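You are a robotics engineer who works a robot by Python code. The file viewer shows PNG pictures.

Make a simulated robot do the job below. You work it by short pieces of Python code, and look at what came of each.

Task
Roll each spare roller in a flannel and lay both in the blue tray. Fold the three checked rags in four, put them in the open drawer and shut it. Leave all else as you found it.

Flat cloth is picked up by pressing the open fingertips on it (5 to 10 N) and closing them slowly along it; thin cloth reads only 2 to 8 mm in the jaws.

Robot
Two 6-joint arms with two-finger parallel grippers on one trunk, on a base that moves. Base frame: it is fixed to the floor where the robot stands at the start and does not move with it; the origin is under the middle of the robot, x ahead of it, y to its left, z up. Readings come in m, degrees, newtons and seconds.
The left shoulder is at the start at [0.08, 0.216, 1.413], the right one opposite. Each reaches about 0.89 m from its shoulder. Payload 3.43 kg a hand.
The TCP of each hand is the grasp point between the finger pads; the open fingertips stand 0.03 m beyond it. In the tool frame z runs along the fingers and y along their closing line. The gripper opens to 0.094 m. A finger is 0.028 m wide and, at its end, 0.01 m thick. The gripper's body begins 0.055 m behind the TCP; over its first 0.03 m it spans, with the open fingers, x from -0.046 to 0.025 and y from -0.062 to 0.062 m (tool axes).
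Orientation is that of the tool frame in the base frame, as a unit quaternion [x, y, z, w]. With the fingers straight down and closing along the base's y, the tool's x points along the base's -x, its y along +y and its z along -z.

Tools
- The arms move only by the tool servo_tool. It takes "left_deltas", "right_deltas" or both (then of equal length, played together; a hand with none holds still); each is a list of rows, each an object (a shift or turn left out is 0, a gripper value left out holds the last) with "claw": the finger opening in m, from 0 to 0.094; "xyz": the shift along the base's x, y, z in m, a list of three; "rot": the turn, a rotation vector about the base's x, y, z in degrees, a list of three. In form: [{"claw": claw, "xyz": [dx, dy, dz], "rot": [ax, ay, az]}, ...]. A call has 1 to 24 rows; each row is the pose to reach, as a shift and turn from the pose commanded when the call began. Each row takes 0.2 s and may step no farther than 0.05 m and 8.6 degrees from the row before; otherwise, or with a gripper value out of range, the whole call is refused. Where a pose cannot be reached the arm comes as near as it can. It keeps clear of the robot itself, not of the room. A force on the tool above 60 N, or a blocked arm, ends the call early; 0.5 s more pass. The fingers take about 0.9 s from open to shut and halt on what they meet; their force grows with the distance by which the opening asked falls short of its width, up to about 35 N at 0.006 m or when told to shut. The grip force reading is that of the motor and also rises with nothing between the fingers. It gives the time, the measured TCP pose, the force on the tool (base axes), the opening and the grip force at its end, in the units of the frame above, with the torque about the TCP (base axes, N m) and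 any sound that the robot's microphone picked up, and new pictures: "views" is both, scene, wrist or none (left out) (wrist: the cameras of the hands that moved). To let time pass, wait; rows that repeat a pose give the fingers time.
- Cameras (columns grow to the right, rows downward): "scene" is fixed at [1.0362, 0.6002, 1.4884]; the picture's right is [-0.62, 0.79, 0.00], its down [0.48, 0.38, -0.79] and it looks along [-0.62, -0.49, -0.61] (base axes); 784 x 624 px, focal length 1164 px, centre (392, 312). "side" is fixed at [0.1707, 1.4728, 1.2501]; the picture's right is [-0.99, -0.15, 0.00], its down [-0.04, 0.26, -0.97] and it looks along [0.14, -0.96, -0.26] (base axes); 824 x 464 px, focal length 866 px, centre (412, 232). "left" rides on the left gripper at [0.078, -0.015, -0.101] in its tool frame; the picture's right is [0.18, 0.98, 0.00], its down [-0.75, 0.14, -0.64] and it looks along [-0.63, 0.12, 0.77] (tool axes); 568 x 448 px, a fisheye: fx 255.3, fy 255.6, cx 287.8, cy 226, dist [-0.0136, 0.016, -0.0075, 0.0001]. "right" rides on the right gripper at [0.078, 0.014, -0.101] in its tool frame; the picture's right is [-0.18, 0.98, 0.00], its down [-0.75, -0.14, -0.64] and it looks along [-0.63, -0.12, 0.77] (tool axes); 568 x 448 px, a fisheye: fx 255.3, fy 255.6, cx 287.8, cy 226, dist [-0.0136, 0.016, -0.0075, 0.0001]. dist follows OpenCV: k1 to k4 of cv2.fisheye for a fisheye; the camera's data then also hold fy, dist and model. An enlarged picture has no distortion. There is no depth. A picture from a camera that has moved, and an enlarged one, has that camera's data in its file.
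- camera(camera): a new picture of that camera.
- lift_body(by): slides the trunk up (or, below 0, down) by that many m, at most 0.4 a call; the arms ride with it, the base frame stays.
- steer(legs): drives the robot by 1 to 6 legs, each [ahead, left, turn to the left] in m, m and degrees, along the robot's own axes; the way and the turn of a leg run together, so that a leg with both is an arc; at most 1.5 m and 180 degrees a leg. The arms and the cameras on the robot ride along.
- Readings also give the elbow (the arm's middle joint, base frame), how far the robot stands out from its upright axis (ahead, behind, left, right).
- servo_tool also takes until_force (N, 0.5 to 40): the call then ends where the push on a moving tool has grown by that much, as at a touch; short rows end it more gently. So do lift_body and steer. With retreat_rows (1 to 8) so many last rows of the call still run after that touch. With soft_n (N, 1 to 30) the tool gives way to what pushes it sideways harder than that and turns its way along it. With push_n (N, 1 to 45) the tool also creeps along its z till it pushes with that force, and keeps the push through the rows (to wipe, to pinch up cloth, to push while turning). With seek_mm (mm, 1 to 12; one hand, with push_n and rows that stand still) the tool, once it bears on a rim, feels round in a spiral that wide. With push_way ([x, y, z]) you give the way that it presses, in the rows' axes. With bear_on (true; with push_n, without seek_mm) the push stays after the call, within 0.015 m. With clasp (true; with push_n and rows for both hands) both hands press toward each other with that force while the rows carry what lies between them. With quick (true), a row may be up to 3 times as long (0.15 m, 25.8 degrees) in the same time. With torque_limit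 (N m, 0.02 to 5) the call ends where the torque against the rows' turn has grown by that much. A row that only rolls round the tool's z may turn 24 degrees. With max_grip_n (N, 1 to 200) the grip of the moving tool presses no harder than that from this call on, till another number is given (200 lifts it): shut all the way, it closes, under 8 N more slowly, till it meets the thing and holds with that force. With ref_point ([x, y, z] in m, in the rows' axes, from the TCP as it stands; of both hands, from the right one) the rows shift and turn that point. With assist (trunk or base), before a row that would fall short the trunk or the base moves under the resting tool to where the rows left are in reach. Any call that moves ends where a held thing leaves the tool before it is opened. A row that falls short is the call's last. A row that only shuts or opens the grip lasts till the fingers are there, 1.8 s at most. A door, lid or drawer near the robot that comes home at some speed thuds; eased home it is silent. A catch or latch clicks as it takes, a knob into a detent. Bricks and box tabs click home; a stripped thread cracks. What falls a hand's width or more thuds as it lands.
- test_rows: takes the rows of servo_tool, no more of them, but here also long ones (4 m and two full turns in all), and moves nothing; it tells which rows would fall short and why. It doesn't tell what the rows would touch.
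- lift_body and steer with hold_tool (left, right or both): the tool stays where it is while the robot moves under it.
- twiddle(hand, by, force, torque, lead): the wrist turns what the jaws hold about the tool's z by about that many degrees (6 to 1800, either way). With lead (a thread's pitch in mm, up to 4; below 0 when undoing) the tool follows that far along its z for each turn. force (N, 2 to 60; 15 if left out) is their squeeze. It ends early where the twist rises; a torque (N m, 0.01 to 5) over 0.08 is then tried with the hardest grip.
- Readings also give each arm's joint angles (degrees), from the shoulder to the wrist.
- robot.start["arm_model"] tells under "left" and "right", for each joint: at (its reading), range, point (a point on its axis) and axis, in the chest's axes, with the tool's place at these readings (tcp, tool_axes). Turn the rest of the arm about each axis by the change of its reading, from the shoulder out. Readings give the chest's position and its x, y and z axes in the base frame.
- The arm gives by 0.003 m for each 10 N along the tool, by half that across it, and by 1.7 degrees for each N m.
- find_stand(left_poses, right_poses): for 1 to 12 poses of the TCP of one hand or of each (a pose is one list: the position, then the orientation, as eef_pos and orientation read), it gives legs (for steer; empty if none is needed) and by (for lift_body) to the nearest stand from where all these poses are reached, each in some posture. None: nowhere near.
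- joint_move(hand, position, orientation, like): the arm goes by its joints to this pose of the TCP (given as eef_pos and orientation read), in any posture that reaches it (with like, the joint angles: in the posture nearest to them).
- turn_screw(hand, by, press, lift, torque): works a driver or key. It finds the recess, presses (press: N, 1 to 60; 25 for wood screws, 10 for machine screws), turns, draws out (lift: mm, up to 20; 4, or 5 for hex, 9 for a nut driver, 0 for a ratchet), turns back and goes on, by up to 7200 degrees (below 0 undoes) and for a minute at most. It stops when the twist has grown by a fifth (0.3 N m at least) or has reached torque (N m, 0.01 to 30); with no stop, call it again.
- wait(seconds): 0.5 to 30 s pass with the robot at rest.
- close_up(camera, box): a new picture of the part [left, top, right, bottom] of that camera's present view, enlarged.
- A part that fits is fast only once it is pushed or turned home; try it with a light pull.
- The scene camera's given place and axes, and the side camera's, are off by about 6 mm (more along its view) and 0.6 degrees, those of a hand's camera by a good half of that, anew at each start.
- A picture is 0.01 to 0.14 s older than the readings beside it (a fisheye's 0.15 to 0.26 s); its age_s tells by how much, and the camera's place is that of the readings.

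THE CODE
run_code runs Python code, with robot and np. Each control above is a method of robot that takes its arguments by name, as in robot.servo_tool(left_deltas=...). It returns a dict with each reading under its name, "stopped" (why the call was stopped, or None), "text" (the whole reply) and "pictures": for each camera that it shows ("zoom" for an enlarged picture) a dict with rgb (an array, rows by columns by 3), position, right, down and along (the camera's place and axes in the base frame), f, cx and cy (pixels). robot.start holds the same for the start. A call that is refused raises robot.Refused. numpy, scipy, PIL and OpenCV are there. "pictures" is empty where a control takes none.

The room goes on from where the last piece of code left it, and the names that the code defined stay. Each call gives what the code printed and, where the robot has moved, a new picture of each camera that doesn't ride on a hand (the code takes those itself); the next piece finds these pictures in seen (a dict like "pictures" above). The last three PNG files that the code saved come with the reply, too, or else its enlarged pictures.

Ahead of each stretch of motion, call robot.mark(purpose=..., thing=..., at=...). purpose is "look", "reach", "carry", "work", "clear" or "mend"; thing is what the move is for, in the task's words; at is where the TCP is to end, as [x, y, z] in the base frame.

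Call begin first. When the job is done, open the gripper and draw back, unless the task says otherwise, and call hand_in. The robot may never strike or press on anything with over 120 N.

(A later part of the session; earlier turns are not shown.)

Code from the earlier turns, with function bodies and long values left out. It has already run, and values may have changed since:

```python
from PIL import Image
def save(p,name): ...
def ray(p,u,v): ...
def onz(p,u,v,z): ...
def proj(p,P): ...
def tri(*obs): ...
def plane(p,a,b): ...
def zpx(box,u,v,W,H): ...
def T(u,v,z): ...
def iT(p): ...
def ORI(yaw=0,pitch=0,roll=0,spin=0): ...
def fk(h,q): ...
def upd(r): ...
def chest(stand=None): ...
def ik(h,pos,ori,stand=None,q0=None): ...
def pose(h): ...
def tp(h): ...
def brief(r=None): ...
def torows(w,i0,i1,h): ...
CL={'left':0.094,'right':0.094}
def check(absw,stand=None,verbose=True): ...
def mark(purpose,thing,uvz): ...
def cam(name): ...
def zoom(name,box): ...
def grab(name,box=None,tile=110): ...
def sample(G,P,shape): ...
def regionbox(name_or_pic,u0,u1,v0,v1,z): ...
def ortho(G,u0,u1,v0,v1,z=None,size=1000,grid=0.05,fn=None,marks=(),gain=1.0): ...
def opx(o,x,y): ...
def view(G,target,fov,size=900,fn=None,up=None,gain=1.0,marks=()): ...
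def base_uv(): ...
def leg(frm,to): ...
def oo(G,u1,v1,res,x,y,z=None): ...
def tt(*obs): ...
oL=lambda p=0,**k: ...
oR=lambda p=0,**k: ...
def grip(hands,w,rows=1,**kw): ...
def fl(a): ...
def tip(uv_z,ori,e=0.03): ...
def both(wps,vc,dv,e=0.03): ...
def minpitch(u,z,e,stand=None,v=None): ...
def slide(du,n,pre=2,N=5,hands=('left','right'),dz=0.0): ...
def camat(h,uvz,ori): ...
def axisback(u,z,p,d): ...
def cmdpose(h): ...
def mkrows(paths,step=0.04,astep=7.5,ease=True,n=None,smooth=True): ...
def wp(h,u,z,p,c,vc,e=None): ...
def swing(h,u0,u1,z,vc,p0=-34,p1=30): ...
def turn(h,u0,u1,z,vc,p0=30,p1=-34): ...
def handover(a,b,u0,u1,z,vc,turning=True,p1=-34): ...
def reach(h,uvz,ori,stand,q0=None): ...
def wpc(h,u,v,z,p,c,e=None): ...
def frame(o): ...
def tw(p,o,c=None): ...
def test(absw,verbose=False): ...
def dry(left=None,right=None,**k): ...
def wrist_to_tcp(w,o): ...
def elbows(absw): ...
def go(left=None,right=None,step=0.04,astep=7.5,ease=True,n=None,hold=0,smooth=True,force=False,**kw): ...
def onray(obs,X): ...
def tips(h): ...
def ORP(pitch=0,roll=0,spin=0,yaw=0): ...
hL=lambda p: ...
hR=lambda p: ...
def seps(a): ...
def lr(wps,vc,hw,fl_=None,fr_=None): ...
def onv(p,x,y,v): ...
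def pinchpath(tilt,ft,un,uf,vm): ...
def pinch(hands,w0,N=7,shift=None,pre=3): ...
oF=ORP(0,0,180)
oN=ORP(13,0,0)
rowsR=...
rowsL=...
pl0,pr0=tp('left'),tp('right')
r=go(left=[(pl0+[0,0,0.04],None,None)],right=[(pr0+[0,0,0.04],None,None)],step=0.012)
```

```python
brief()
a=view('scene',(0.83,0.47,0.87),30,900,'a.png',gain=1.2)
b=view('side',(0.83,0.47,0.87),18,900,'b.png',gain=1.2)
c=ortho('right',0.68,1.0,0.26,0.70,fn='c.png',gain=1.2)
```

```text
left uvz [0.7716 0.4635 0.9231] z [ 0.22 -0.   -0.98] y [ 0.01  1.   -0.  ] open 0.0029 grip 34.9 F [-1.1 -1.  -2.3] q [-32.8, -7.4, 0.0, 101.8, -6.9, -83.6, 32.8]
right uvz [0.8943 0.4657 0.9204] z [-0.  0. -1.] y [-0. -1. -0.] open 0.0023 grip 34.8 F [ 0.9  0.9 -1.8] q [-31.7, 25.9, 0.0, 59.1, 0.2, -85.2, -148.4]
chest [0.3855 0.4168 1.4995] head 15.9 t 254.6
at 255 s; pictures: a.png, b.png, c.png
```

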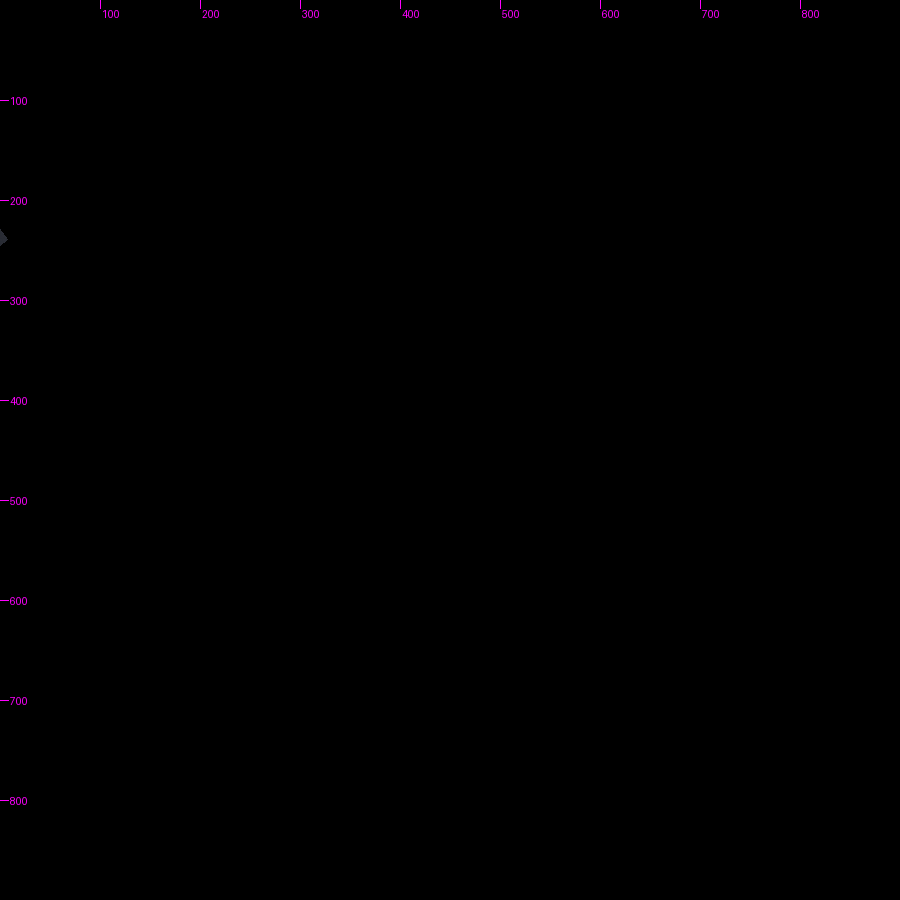

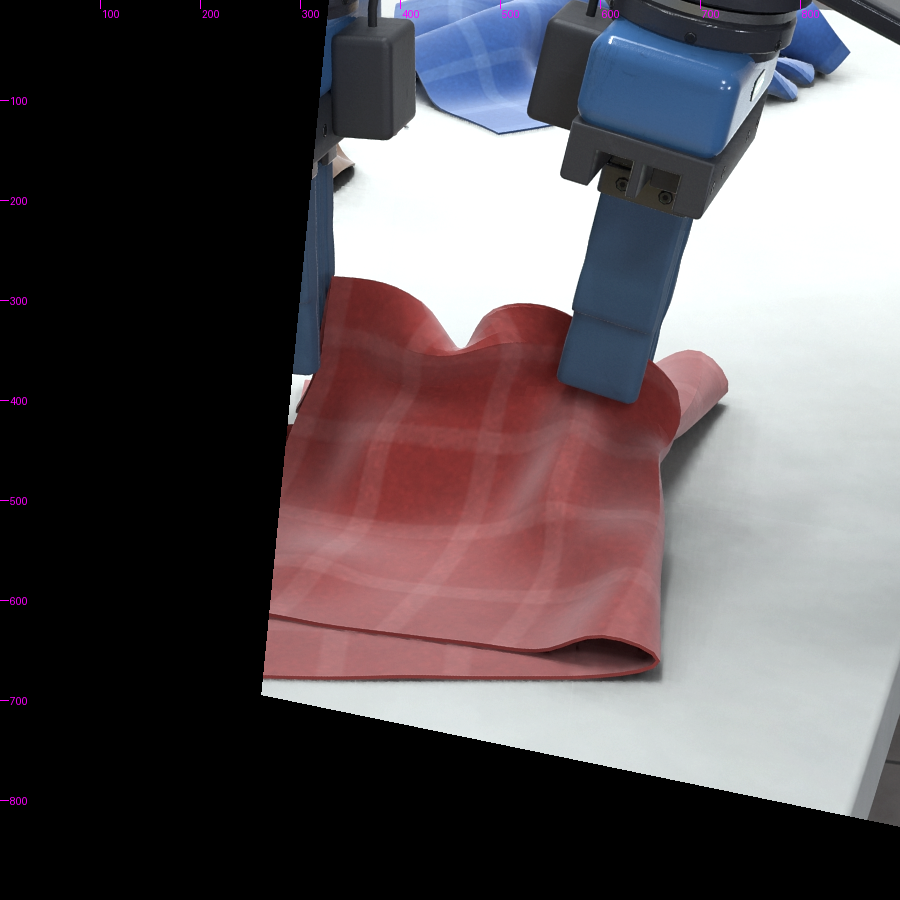

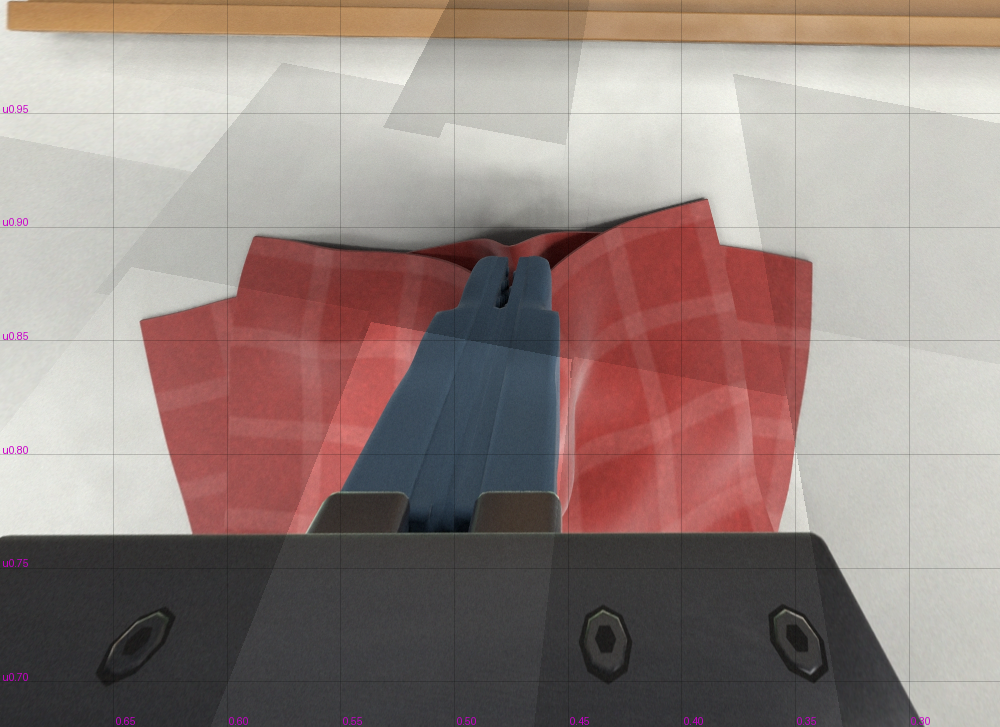

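```python
ims=[cam(n)['rgb'] for n in('scene','side','left','right')]
Image.fromarray(ims[0]).save('a.png');Image.fromarray(ims[1]).save('b.png')
Image.fromarray(np.hstack(ims[2:])).save('c.png')
```

```text
at 255 s; pictures: a.png, b.png, c.png
```

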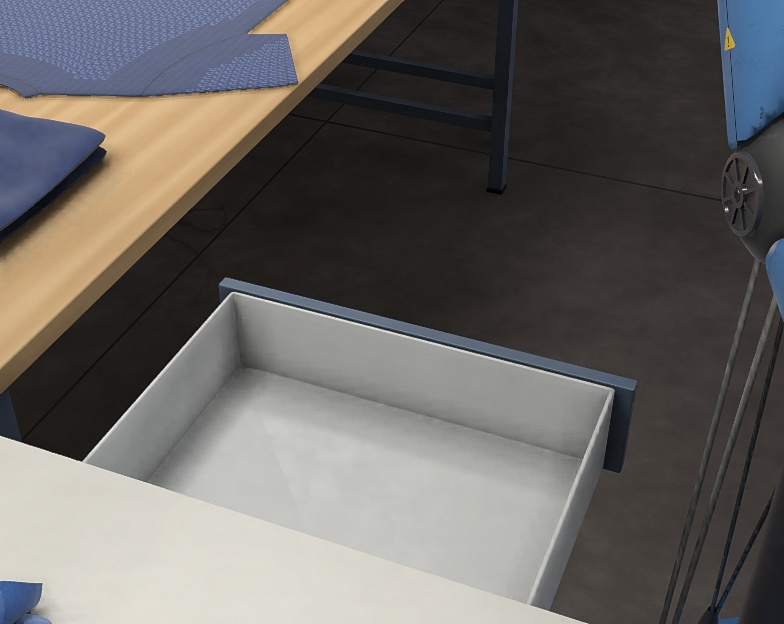

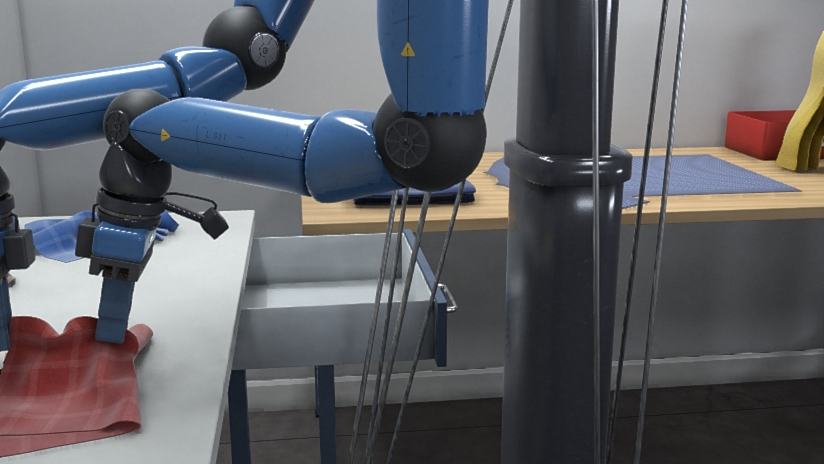

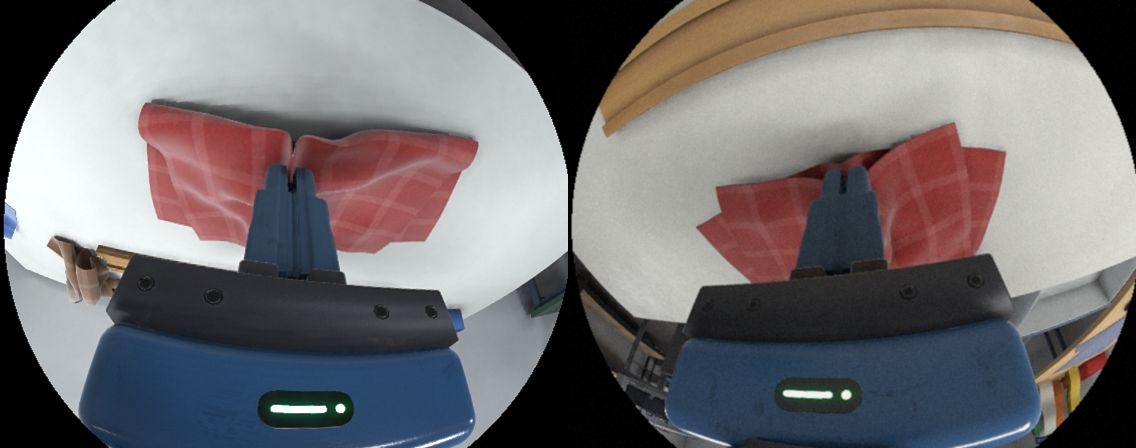

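```python
mark('mend','red checked rag',(0.875,0.57,0.925))
pl=[((0.770,0.4635,0.912),ORP(13,0,0),0.036),((0.775,0.49,0.955),ORP(10,0,-12),0.036),((0.83,0.56,0.955),ORP(3,0,-65),0.036),((0.868,0.575,0.925),ORP(0,0,-96),0.036)]
pr=[((0.8943,0.4657,0.910),ORP(0,0,180),0.036),((0.895,0.455,0.955),ORP(0,0,170),0.036),((0.89,0.41,0.955),ORP(0,0,125),0.036),((0.882,0.398,0.925),ORP(0,0,104),0.036)]
absw=mkrows({'left':pl,'right':pr})
print(len(absw['left']));print(test(absw)['text'][:600]);seps(absw);elbows(absw)
```

```text
17
every row is in reach
left elbow radius [0.232, 0.232, 0.232, 0.232, 0.231, 0.23, 0.23, 0.23, 0.231, 0.233, 0.236, 0.24, 0.244, 0.248, 0.253, 0.259, 0.263]
right elbow radius [0.269, 0.27, 0.269, 0.266, 0.266, 0.265, 0.265, 0.265, 0.264, 0.264, 0.264, 0.263, 0.262, 0.262, 0.261, 0.26, 0.26]
at 255 s; pictures: scene, side
```

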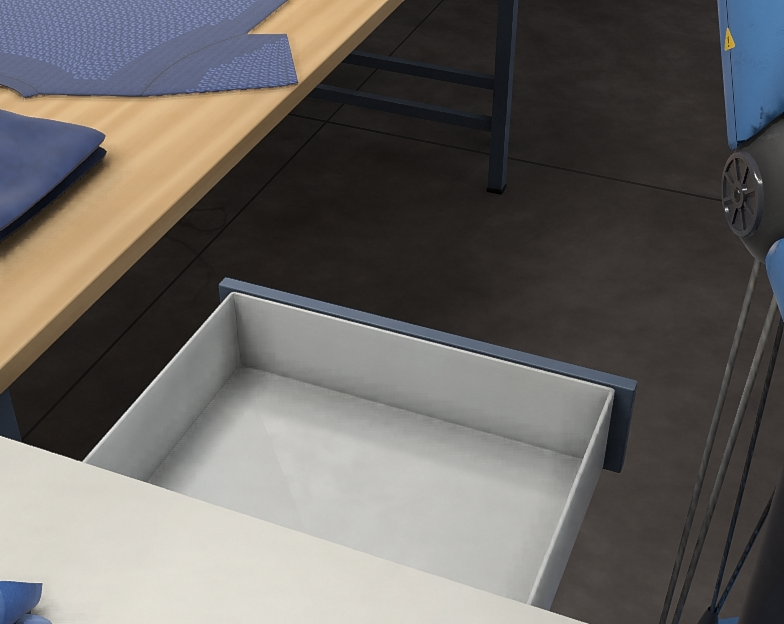

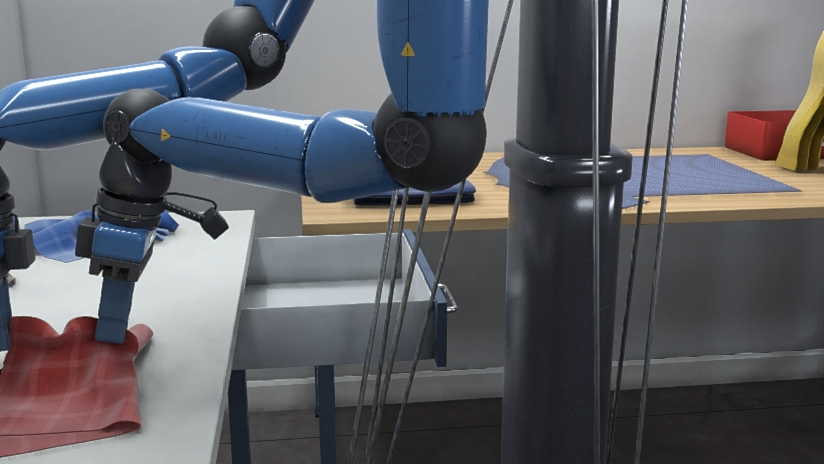

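```python
r=go(left=pl[:1],right=pr[:1],n=3,hold=1)
r=go(left=pl[1:],right=pr[1:]);brief(r)
oA=ortho('left',0.70,0.97,0.42,0.70,fn='a.png',gain=1.1,grid=0.02)
oB=ortho('right',0.70,0.97,0.27,0.55,fn='b.png',gain=1.2,grid=0.02)
```

```text
left uvz [0.8677 0.575  0.9252] z [ 0.  0. -1.] y [ 0.99 -0.11  0.  ] open 0.036 grip 0.0 F [-1.  -1.  -0.1] q [-8.0, 7.8, 0.0, 86.1, -0.1, -93.8, -88.1]
right uvz [0.8817 0.3975 0.9242] z [ 0. -0. -1.] y [-0.97 -0.24 -0.  ] open 0.0362 grip 0.0 F [ 0.   1.1 -0.8] q [-25.5, 17.3, 0.0, 73.0, -0.3, -90.4, -78.7]
chest [0.3855 0.4169 1.4995] head 16.0 t 259.2
  > left joints allow a turn about the tool's z of: [80.0, -260.0]
  > right joints allow a turn about the tool's z of: [250.0, -90.0]
at 259 s; pictures: scene, side, a.png, b.png
```

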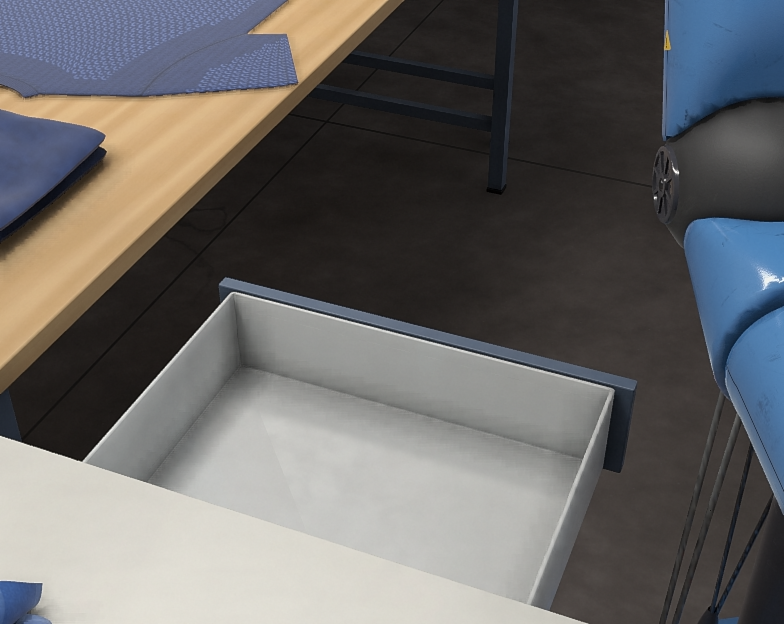

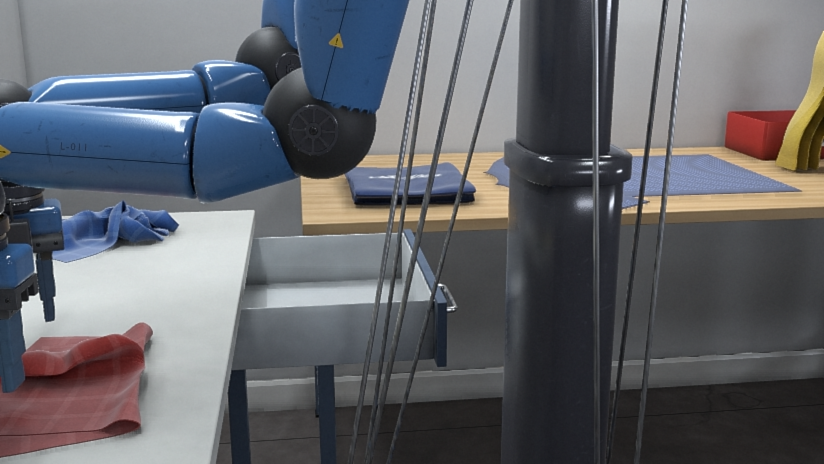

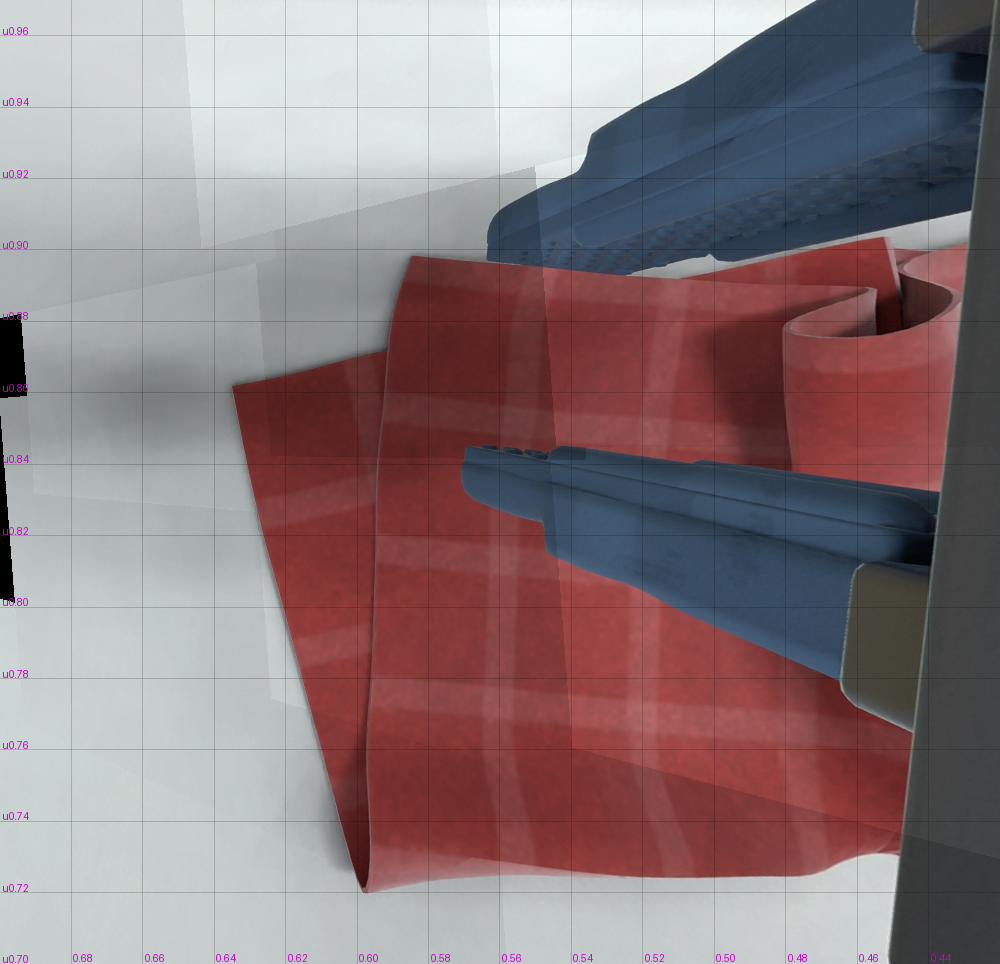

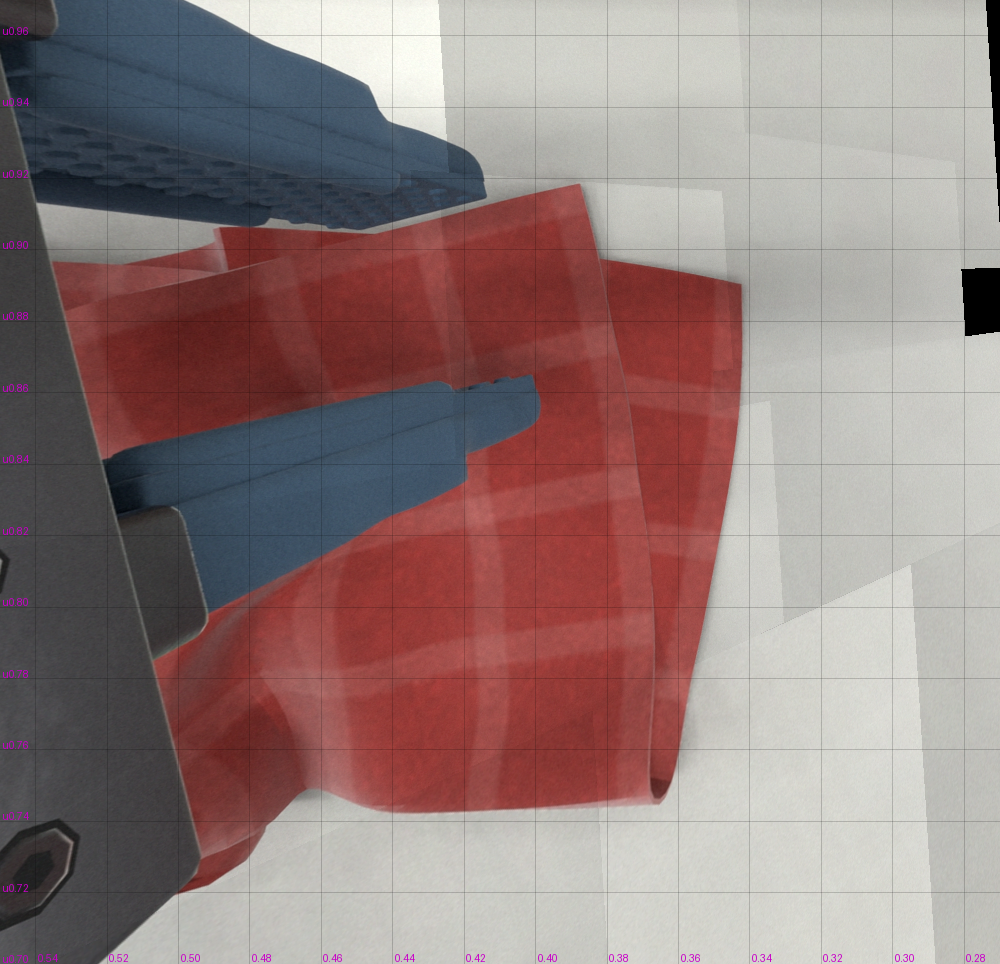

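```python
mark('mend','red checked rag',(0.872,0.576,0.882))
r=go(left=[((0.872,0.576,0.897),ORP(0,0,-96),0.036),((0.872,0.576,0.886),ORP(0,0,-96),0.036)],right=[((0.8906,0.3936,0.897),ORP(0,0,104),0.036),((0.8906,0.3936,0.886),ORP(0,0,104),0.036)],n=4)
r=pinch(['left','right'],0.036,N=7);brief(r)
oA=view('left',(0.872,0.576,0.86),45,700,'a.png',gain=1.2)
oB=view('right',(0.89,0.394,0.86),45,700,'b.png',gain=1.3)
```

```text
left uvz [0.8717 0.5752 0.8825] z [ 0.  0. -1.] y [ 1.  -0.1  0. ] open 0.0125 grip 34.8 F [-1.8  0.1  7.4] q [-7.9, 9.7, 0.0, 75.8, -0.3, -85.5, -87.5]
right uvz [0.8902 0.3944 0.8826] z [ 0.  0. -1.] y [-0.97 -0.25 -0.01] open 0.0023 grip 35.0 F [-0.7  0.4  6.7] q [-24.5, 20.2, 0.0, 61.0, 0.2, -80.9, -80.0]
chest [0.3829 0.4164 1.4996] head 15.9 t 263.8
  > left joints allow a turn about the tool's z of: [80.0, -260.0]
  > right joints allow a turn about the tool's z of: [250.0, -90.0]
at 264 s; pictures: scene, side, a.png, b.png
```

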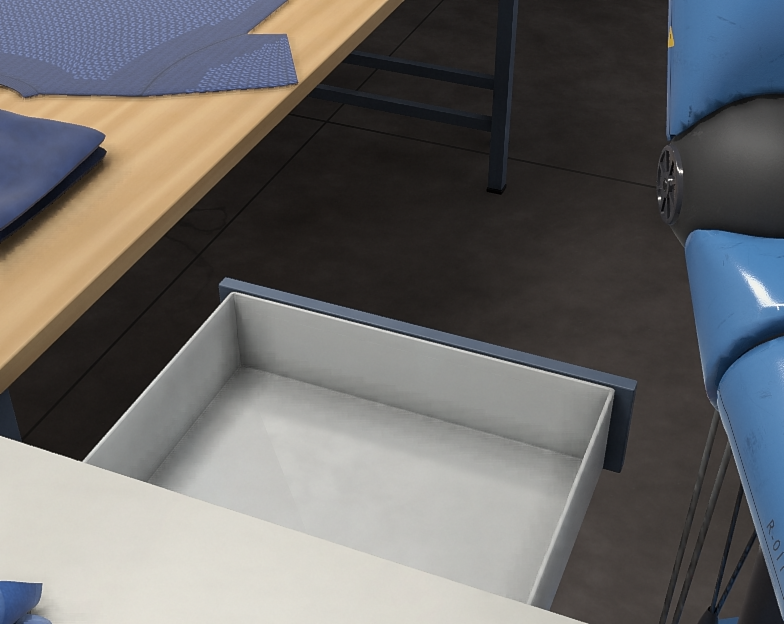

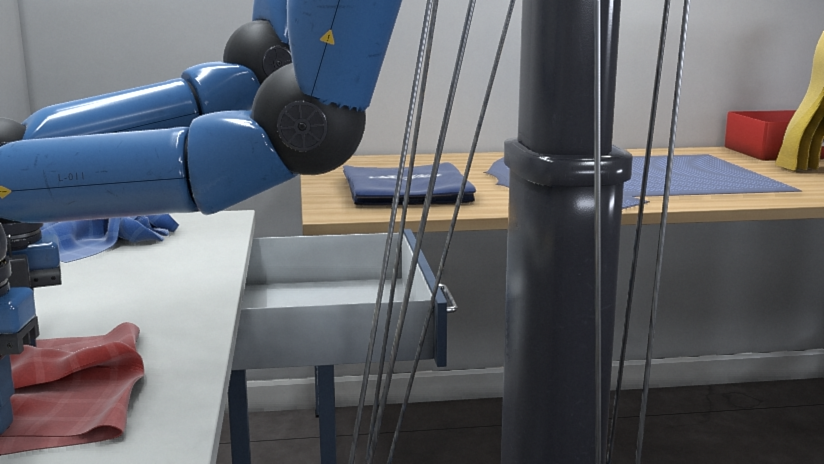

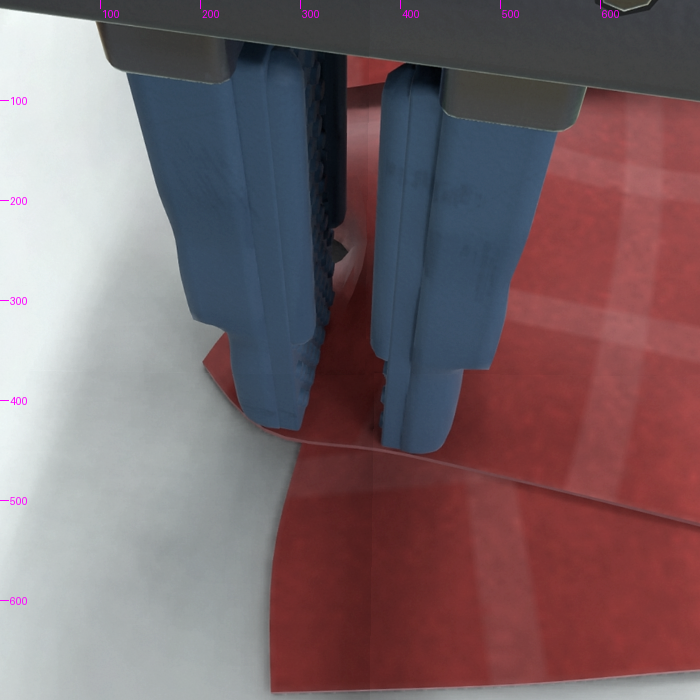

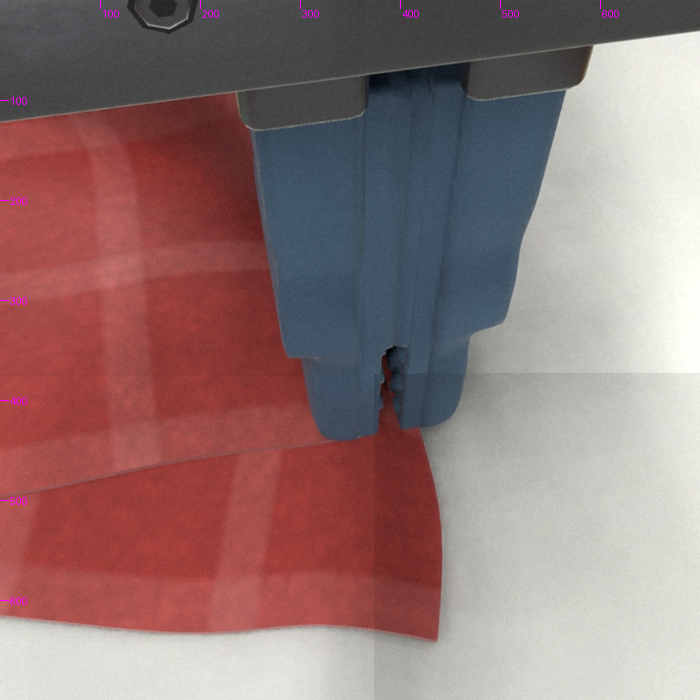

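```python
oA=view('left',(0.872,0.576,0.86),22,800,'a.png',gain=1.8)
oB=view('right',(0.89,0.394,0.86),22,800,'b.png',gain=1.9)
ims=[cam(n)['rgb'] for n in('left','right')]
Image.fromarray(np.hstack(ims)).resize((1704,672)).save('c.png')
```

```text
at 264 s; pictures: a.png, b.png, c.png
```

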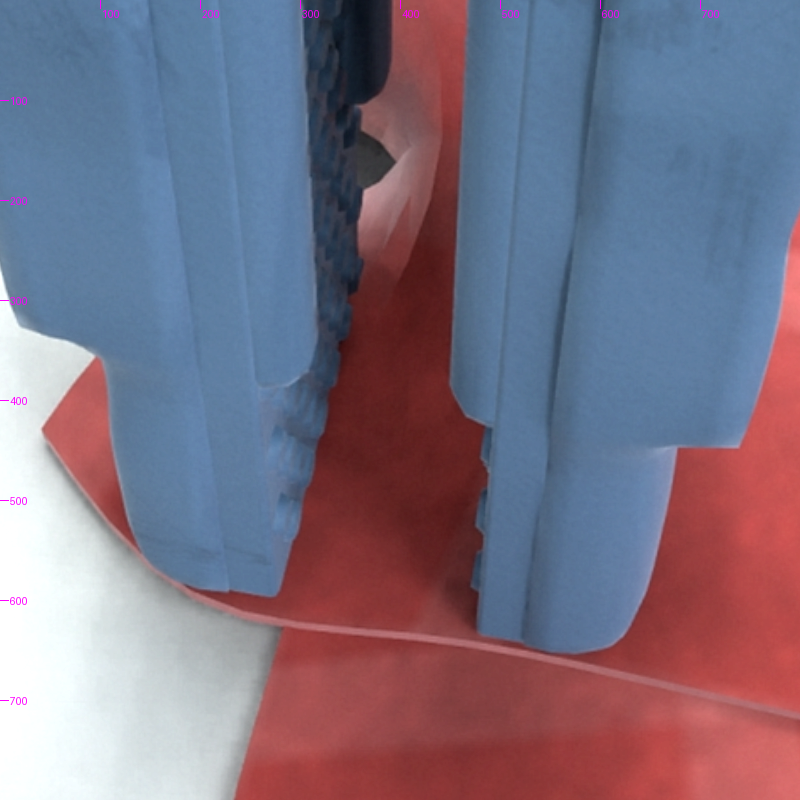

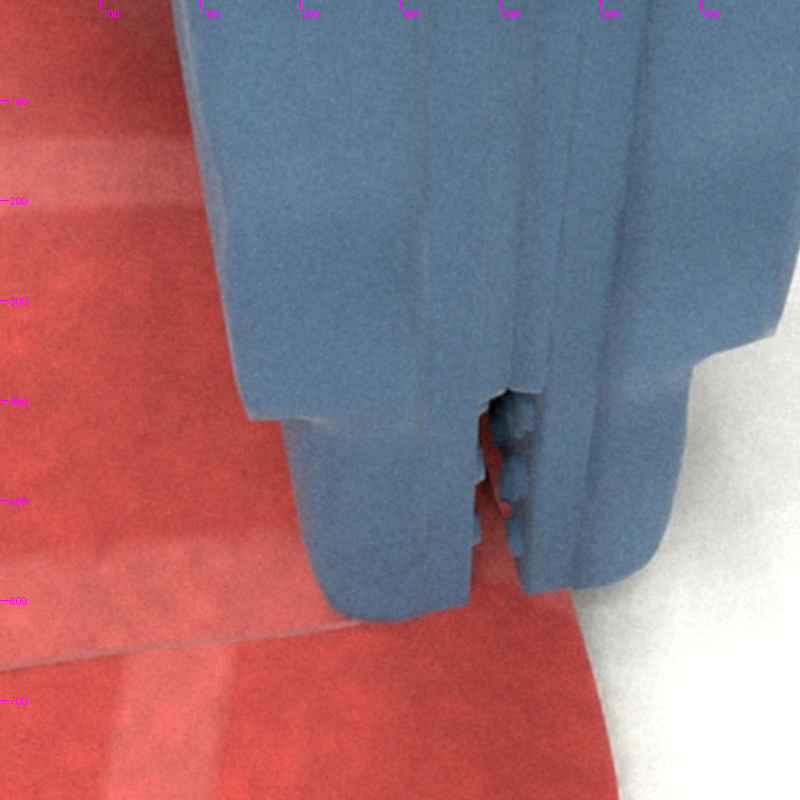

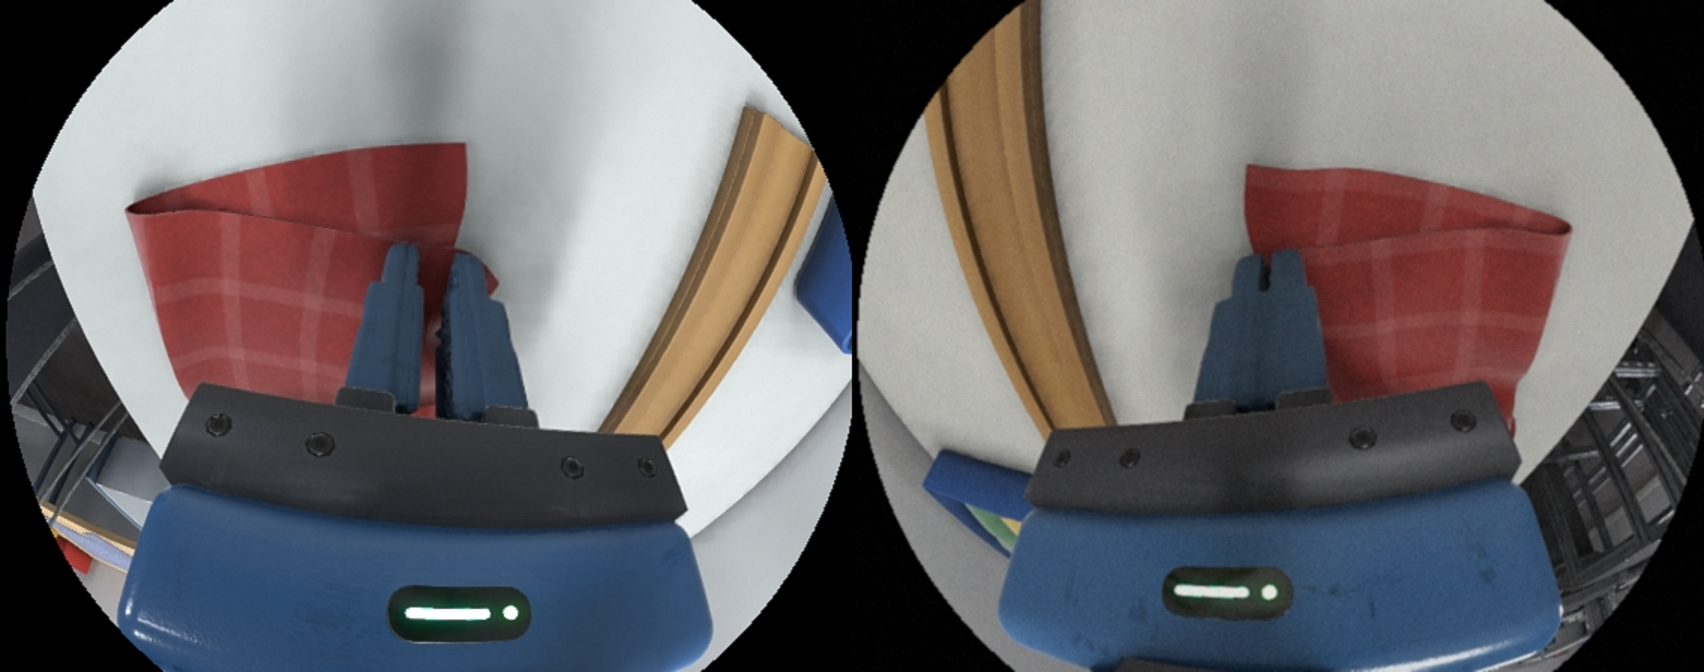

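```python
mark('mend','red checked rag',(0.876,0.578,0.90))
r=go(left=[((0.872,0.576,0.893),None,0.0125),((0.876,0.578,0.905),ORP(-2,0,-96),0.042)],n=4,hold=2);brief(r)
oA=ortho('left',0.80,0.96,0.50,0.66,fn='a.png',gain=1.3,grid=0.02,size=800)
oB=view('right',(0.89,0.58,0.86),30,800,'b.png',gain=1.5)
```

```text
left uvz [0.8762 0.5783 0.9035] z [-0.03 -0.   -1.  ] y [ 0.99 -0.1  -0.03] open 0.0423 grip 0.0 F [-1.4 -1.  -1.4] q [-7.1, 10.9, 0.0, 78.0, 0.4, -91.0, -88.7]
right uvz [0.8906 0.3946 0.8826] z [ 0.  0. -1.] y [-0.97 -0.25 -0.  ] open 0.0023 grip 35.0 F [-1.3  0.6  7.6] q [-24.5, 20.2, 0.0, 61.1, 0.2, -81.0, -80.0]
chest [0.384  0.4166 1.4995] head 15.9 t 265.7
  > left joints allow a turn about the tool's z of: [80.0, -260.0]
at 266 s; pictures: scene, side, a.png, b.png
```

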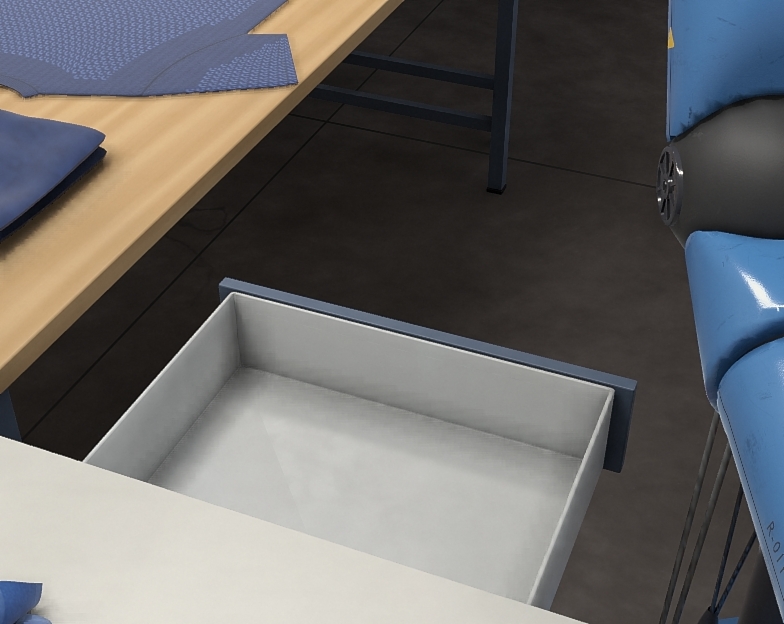

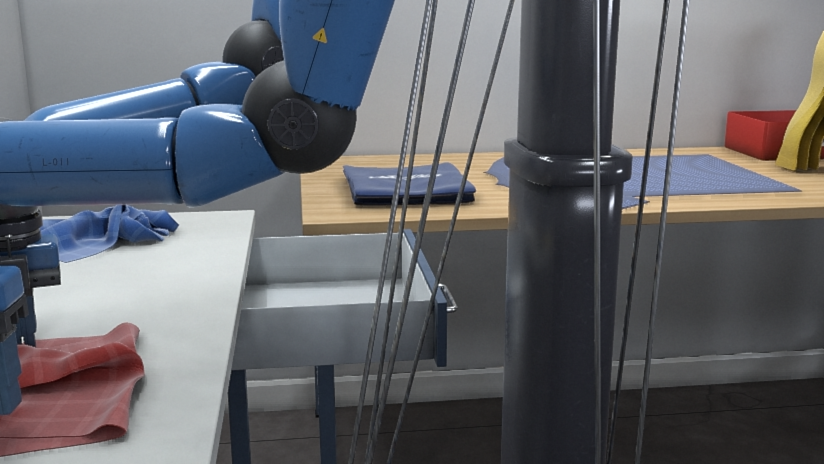

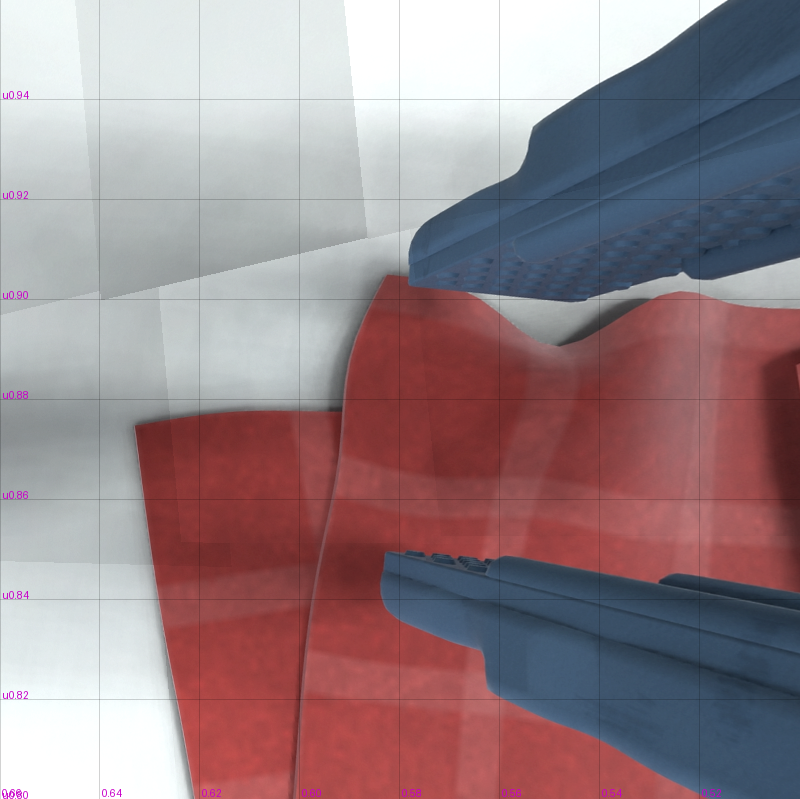

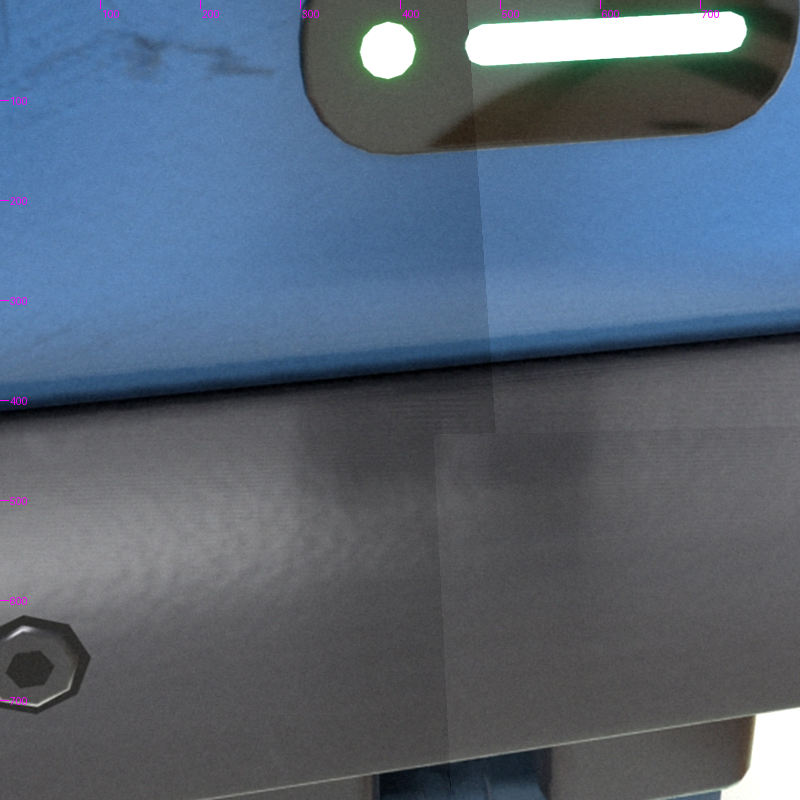

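```python
r=go(left=[((0.870,0.574,0.895),ORP(-2,0,-96),0.038),((0.8695,0.573,0.886),ORP(-2,0,-96),0.038)],n=3)
r=pinch(['left'],0.038,N=7);brief(r)
oA=view('left',(0.872,0.576,0.86),25,800,'a.png',gain=1.8)
```

```text
left uvz [0.8712 0.5728 0.8825] z [-0.04  0.   -1.  ] y [ 0.99 -0.1  -0.04] open 0.0023 grip 31.0 F [-0.8 -0.1  6.7] q [-8.0, 11.0, 0.0, 74.1, 0.2, -87.3, -87.8]
right uvz [0.8905 0.3945 0.8826] z [ 0.  0. -1.] y [-0.97 -0.25 -0.01] open 0.0023 grip 35.3 F [-0.3  0.8  6.9] q [-24.5, 20.2, 0.0, 61.0, 0.2, -80.9, -80.0]
chest [0.3834 0.4163 1.4996] head 15.9 t 270.2
  > left joints allow a turn about the tool's z of: [80.0, -260.0]
at 270 s; pictures: scene, side, a.png
```

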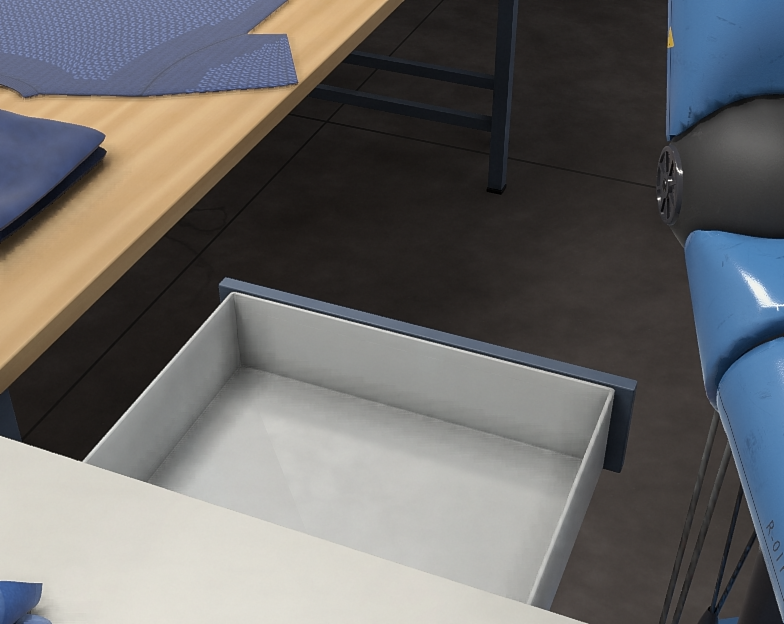

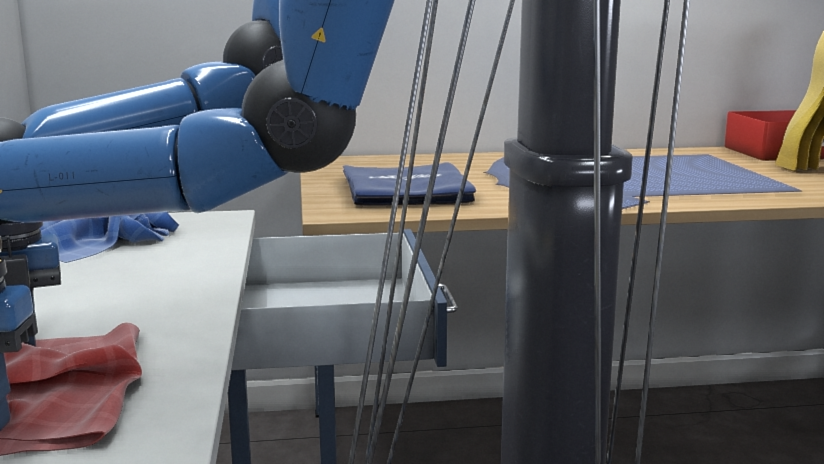

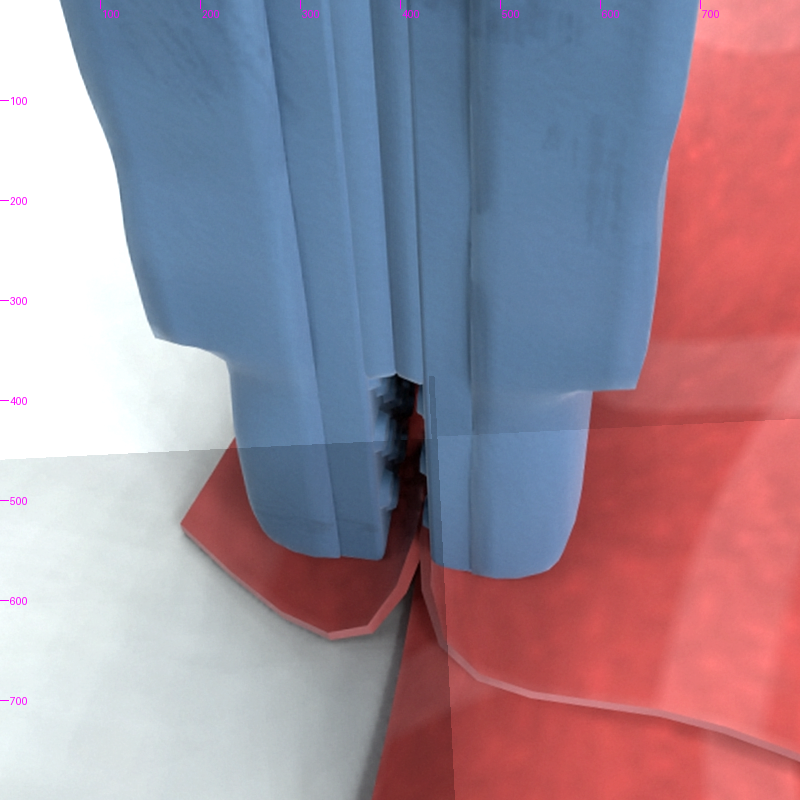

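```python
VC=0.487
mark('mend','red checked rag',(0.87,VC+0.12,0.99))
r=go(left=[tw((0.871,0.576,0.875),ORP(-1,0,-95)),tw((0.872,VC+0.115,0.96),ORP(4,0,-90))],right=[tw((0.888,0.392,0.875),ORP(0,0,102)),tw((0.876,VC-0.115,0.96),ORP(4,0,90))],step=0.03);brief(r)
ims=[cam(n)['rgb'] for n in('left','right')]
Image.fromarray(np.hstack(ims)).resize((1704,672)).save('c.png')
```

```text
left uvz [0.8681 0.6022 0.9888] z [ 0.07 -0.   -1.  ] y [ 1.   -0.    0.07] open 0.0023 grip 30.2 F [-0.5 -1.1 -1.7] q [-4.1, 5.9, 0.0, 99.9, -0.1, -102.0, -85.7]
right uvz [0.8739 0.3712 0.9874] z [ 0.07  0.   -1.  ] y [-1.    0.   -0.07] open 0.0023 grip 35.1 F [ 0.1  0.9 -2.1] q [-23.4, 12.2, 0.0, 91.4, -1.5, -100.1, -66.8]
chest [0.3856 0.4168 1.4995] head 15.9 t 272.4
  > left joints allow a turn about the tool's z of: [80.0, -250.0]
  > right joints allow a turn about the tool's z of: [230.0, -100.0]
at 272 s; pictures: scene, side, c.png
```

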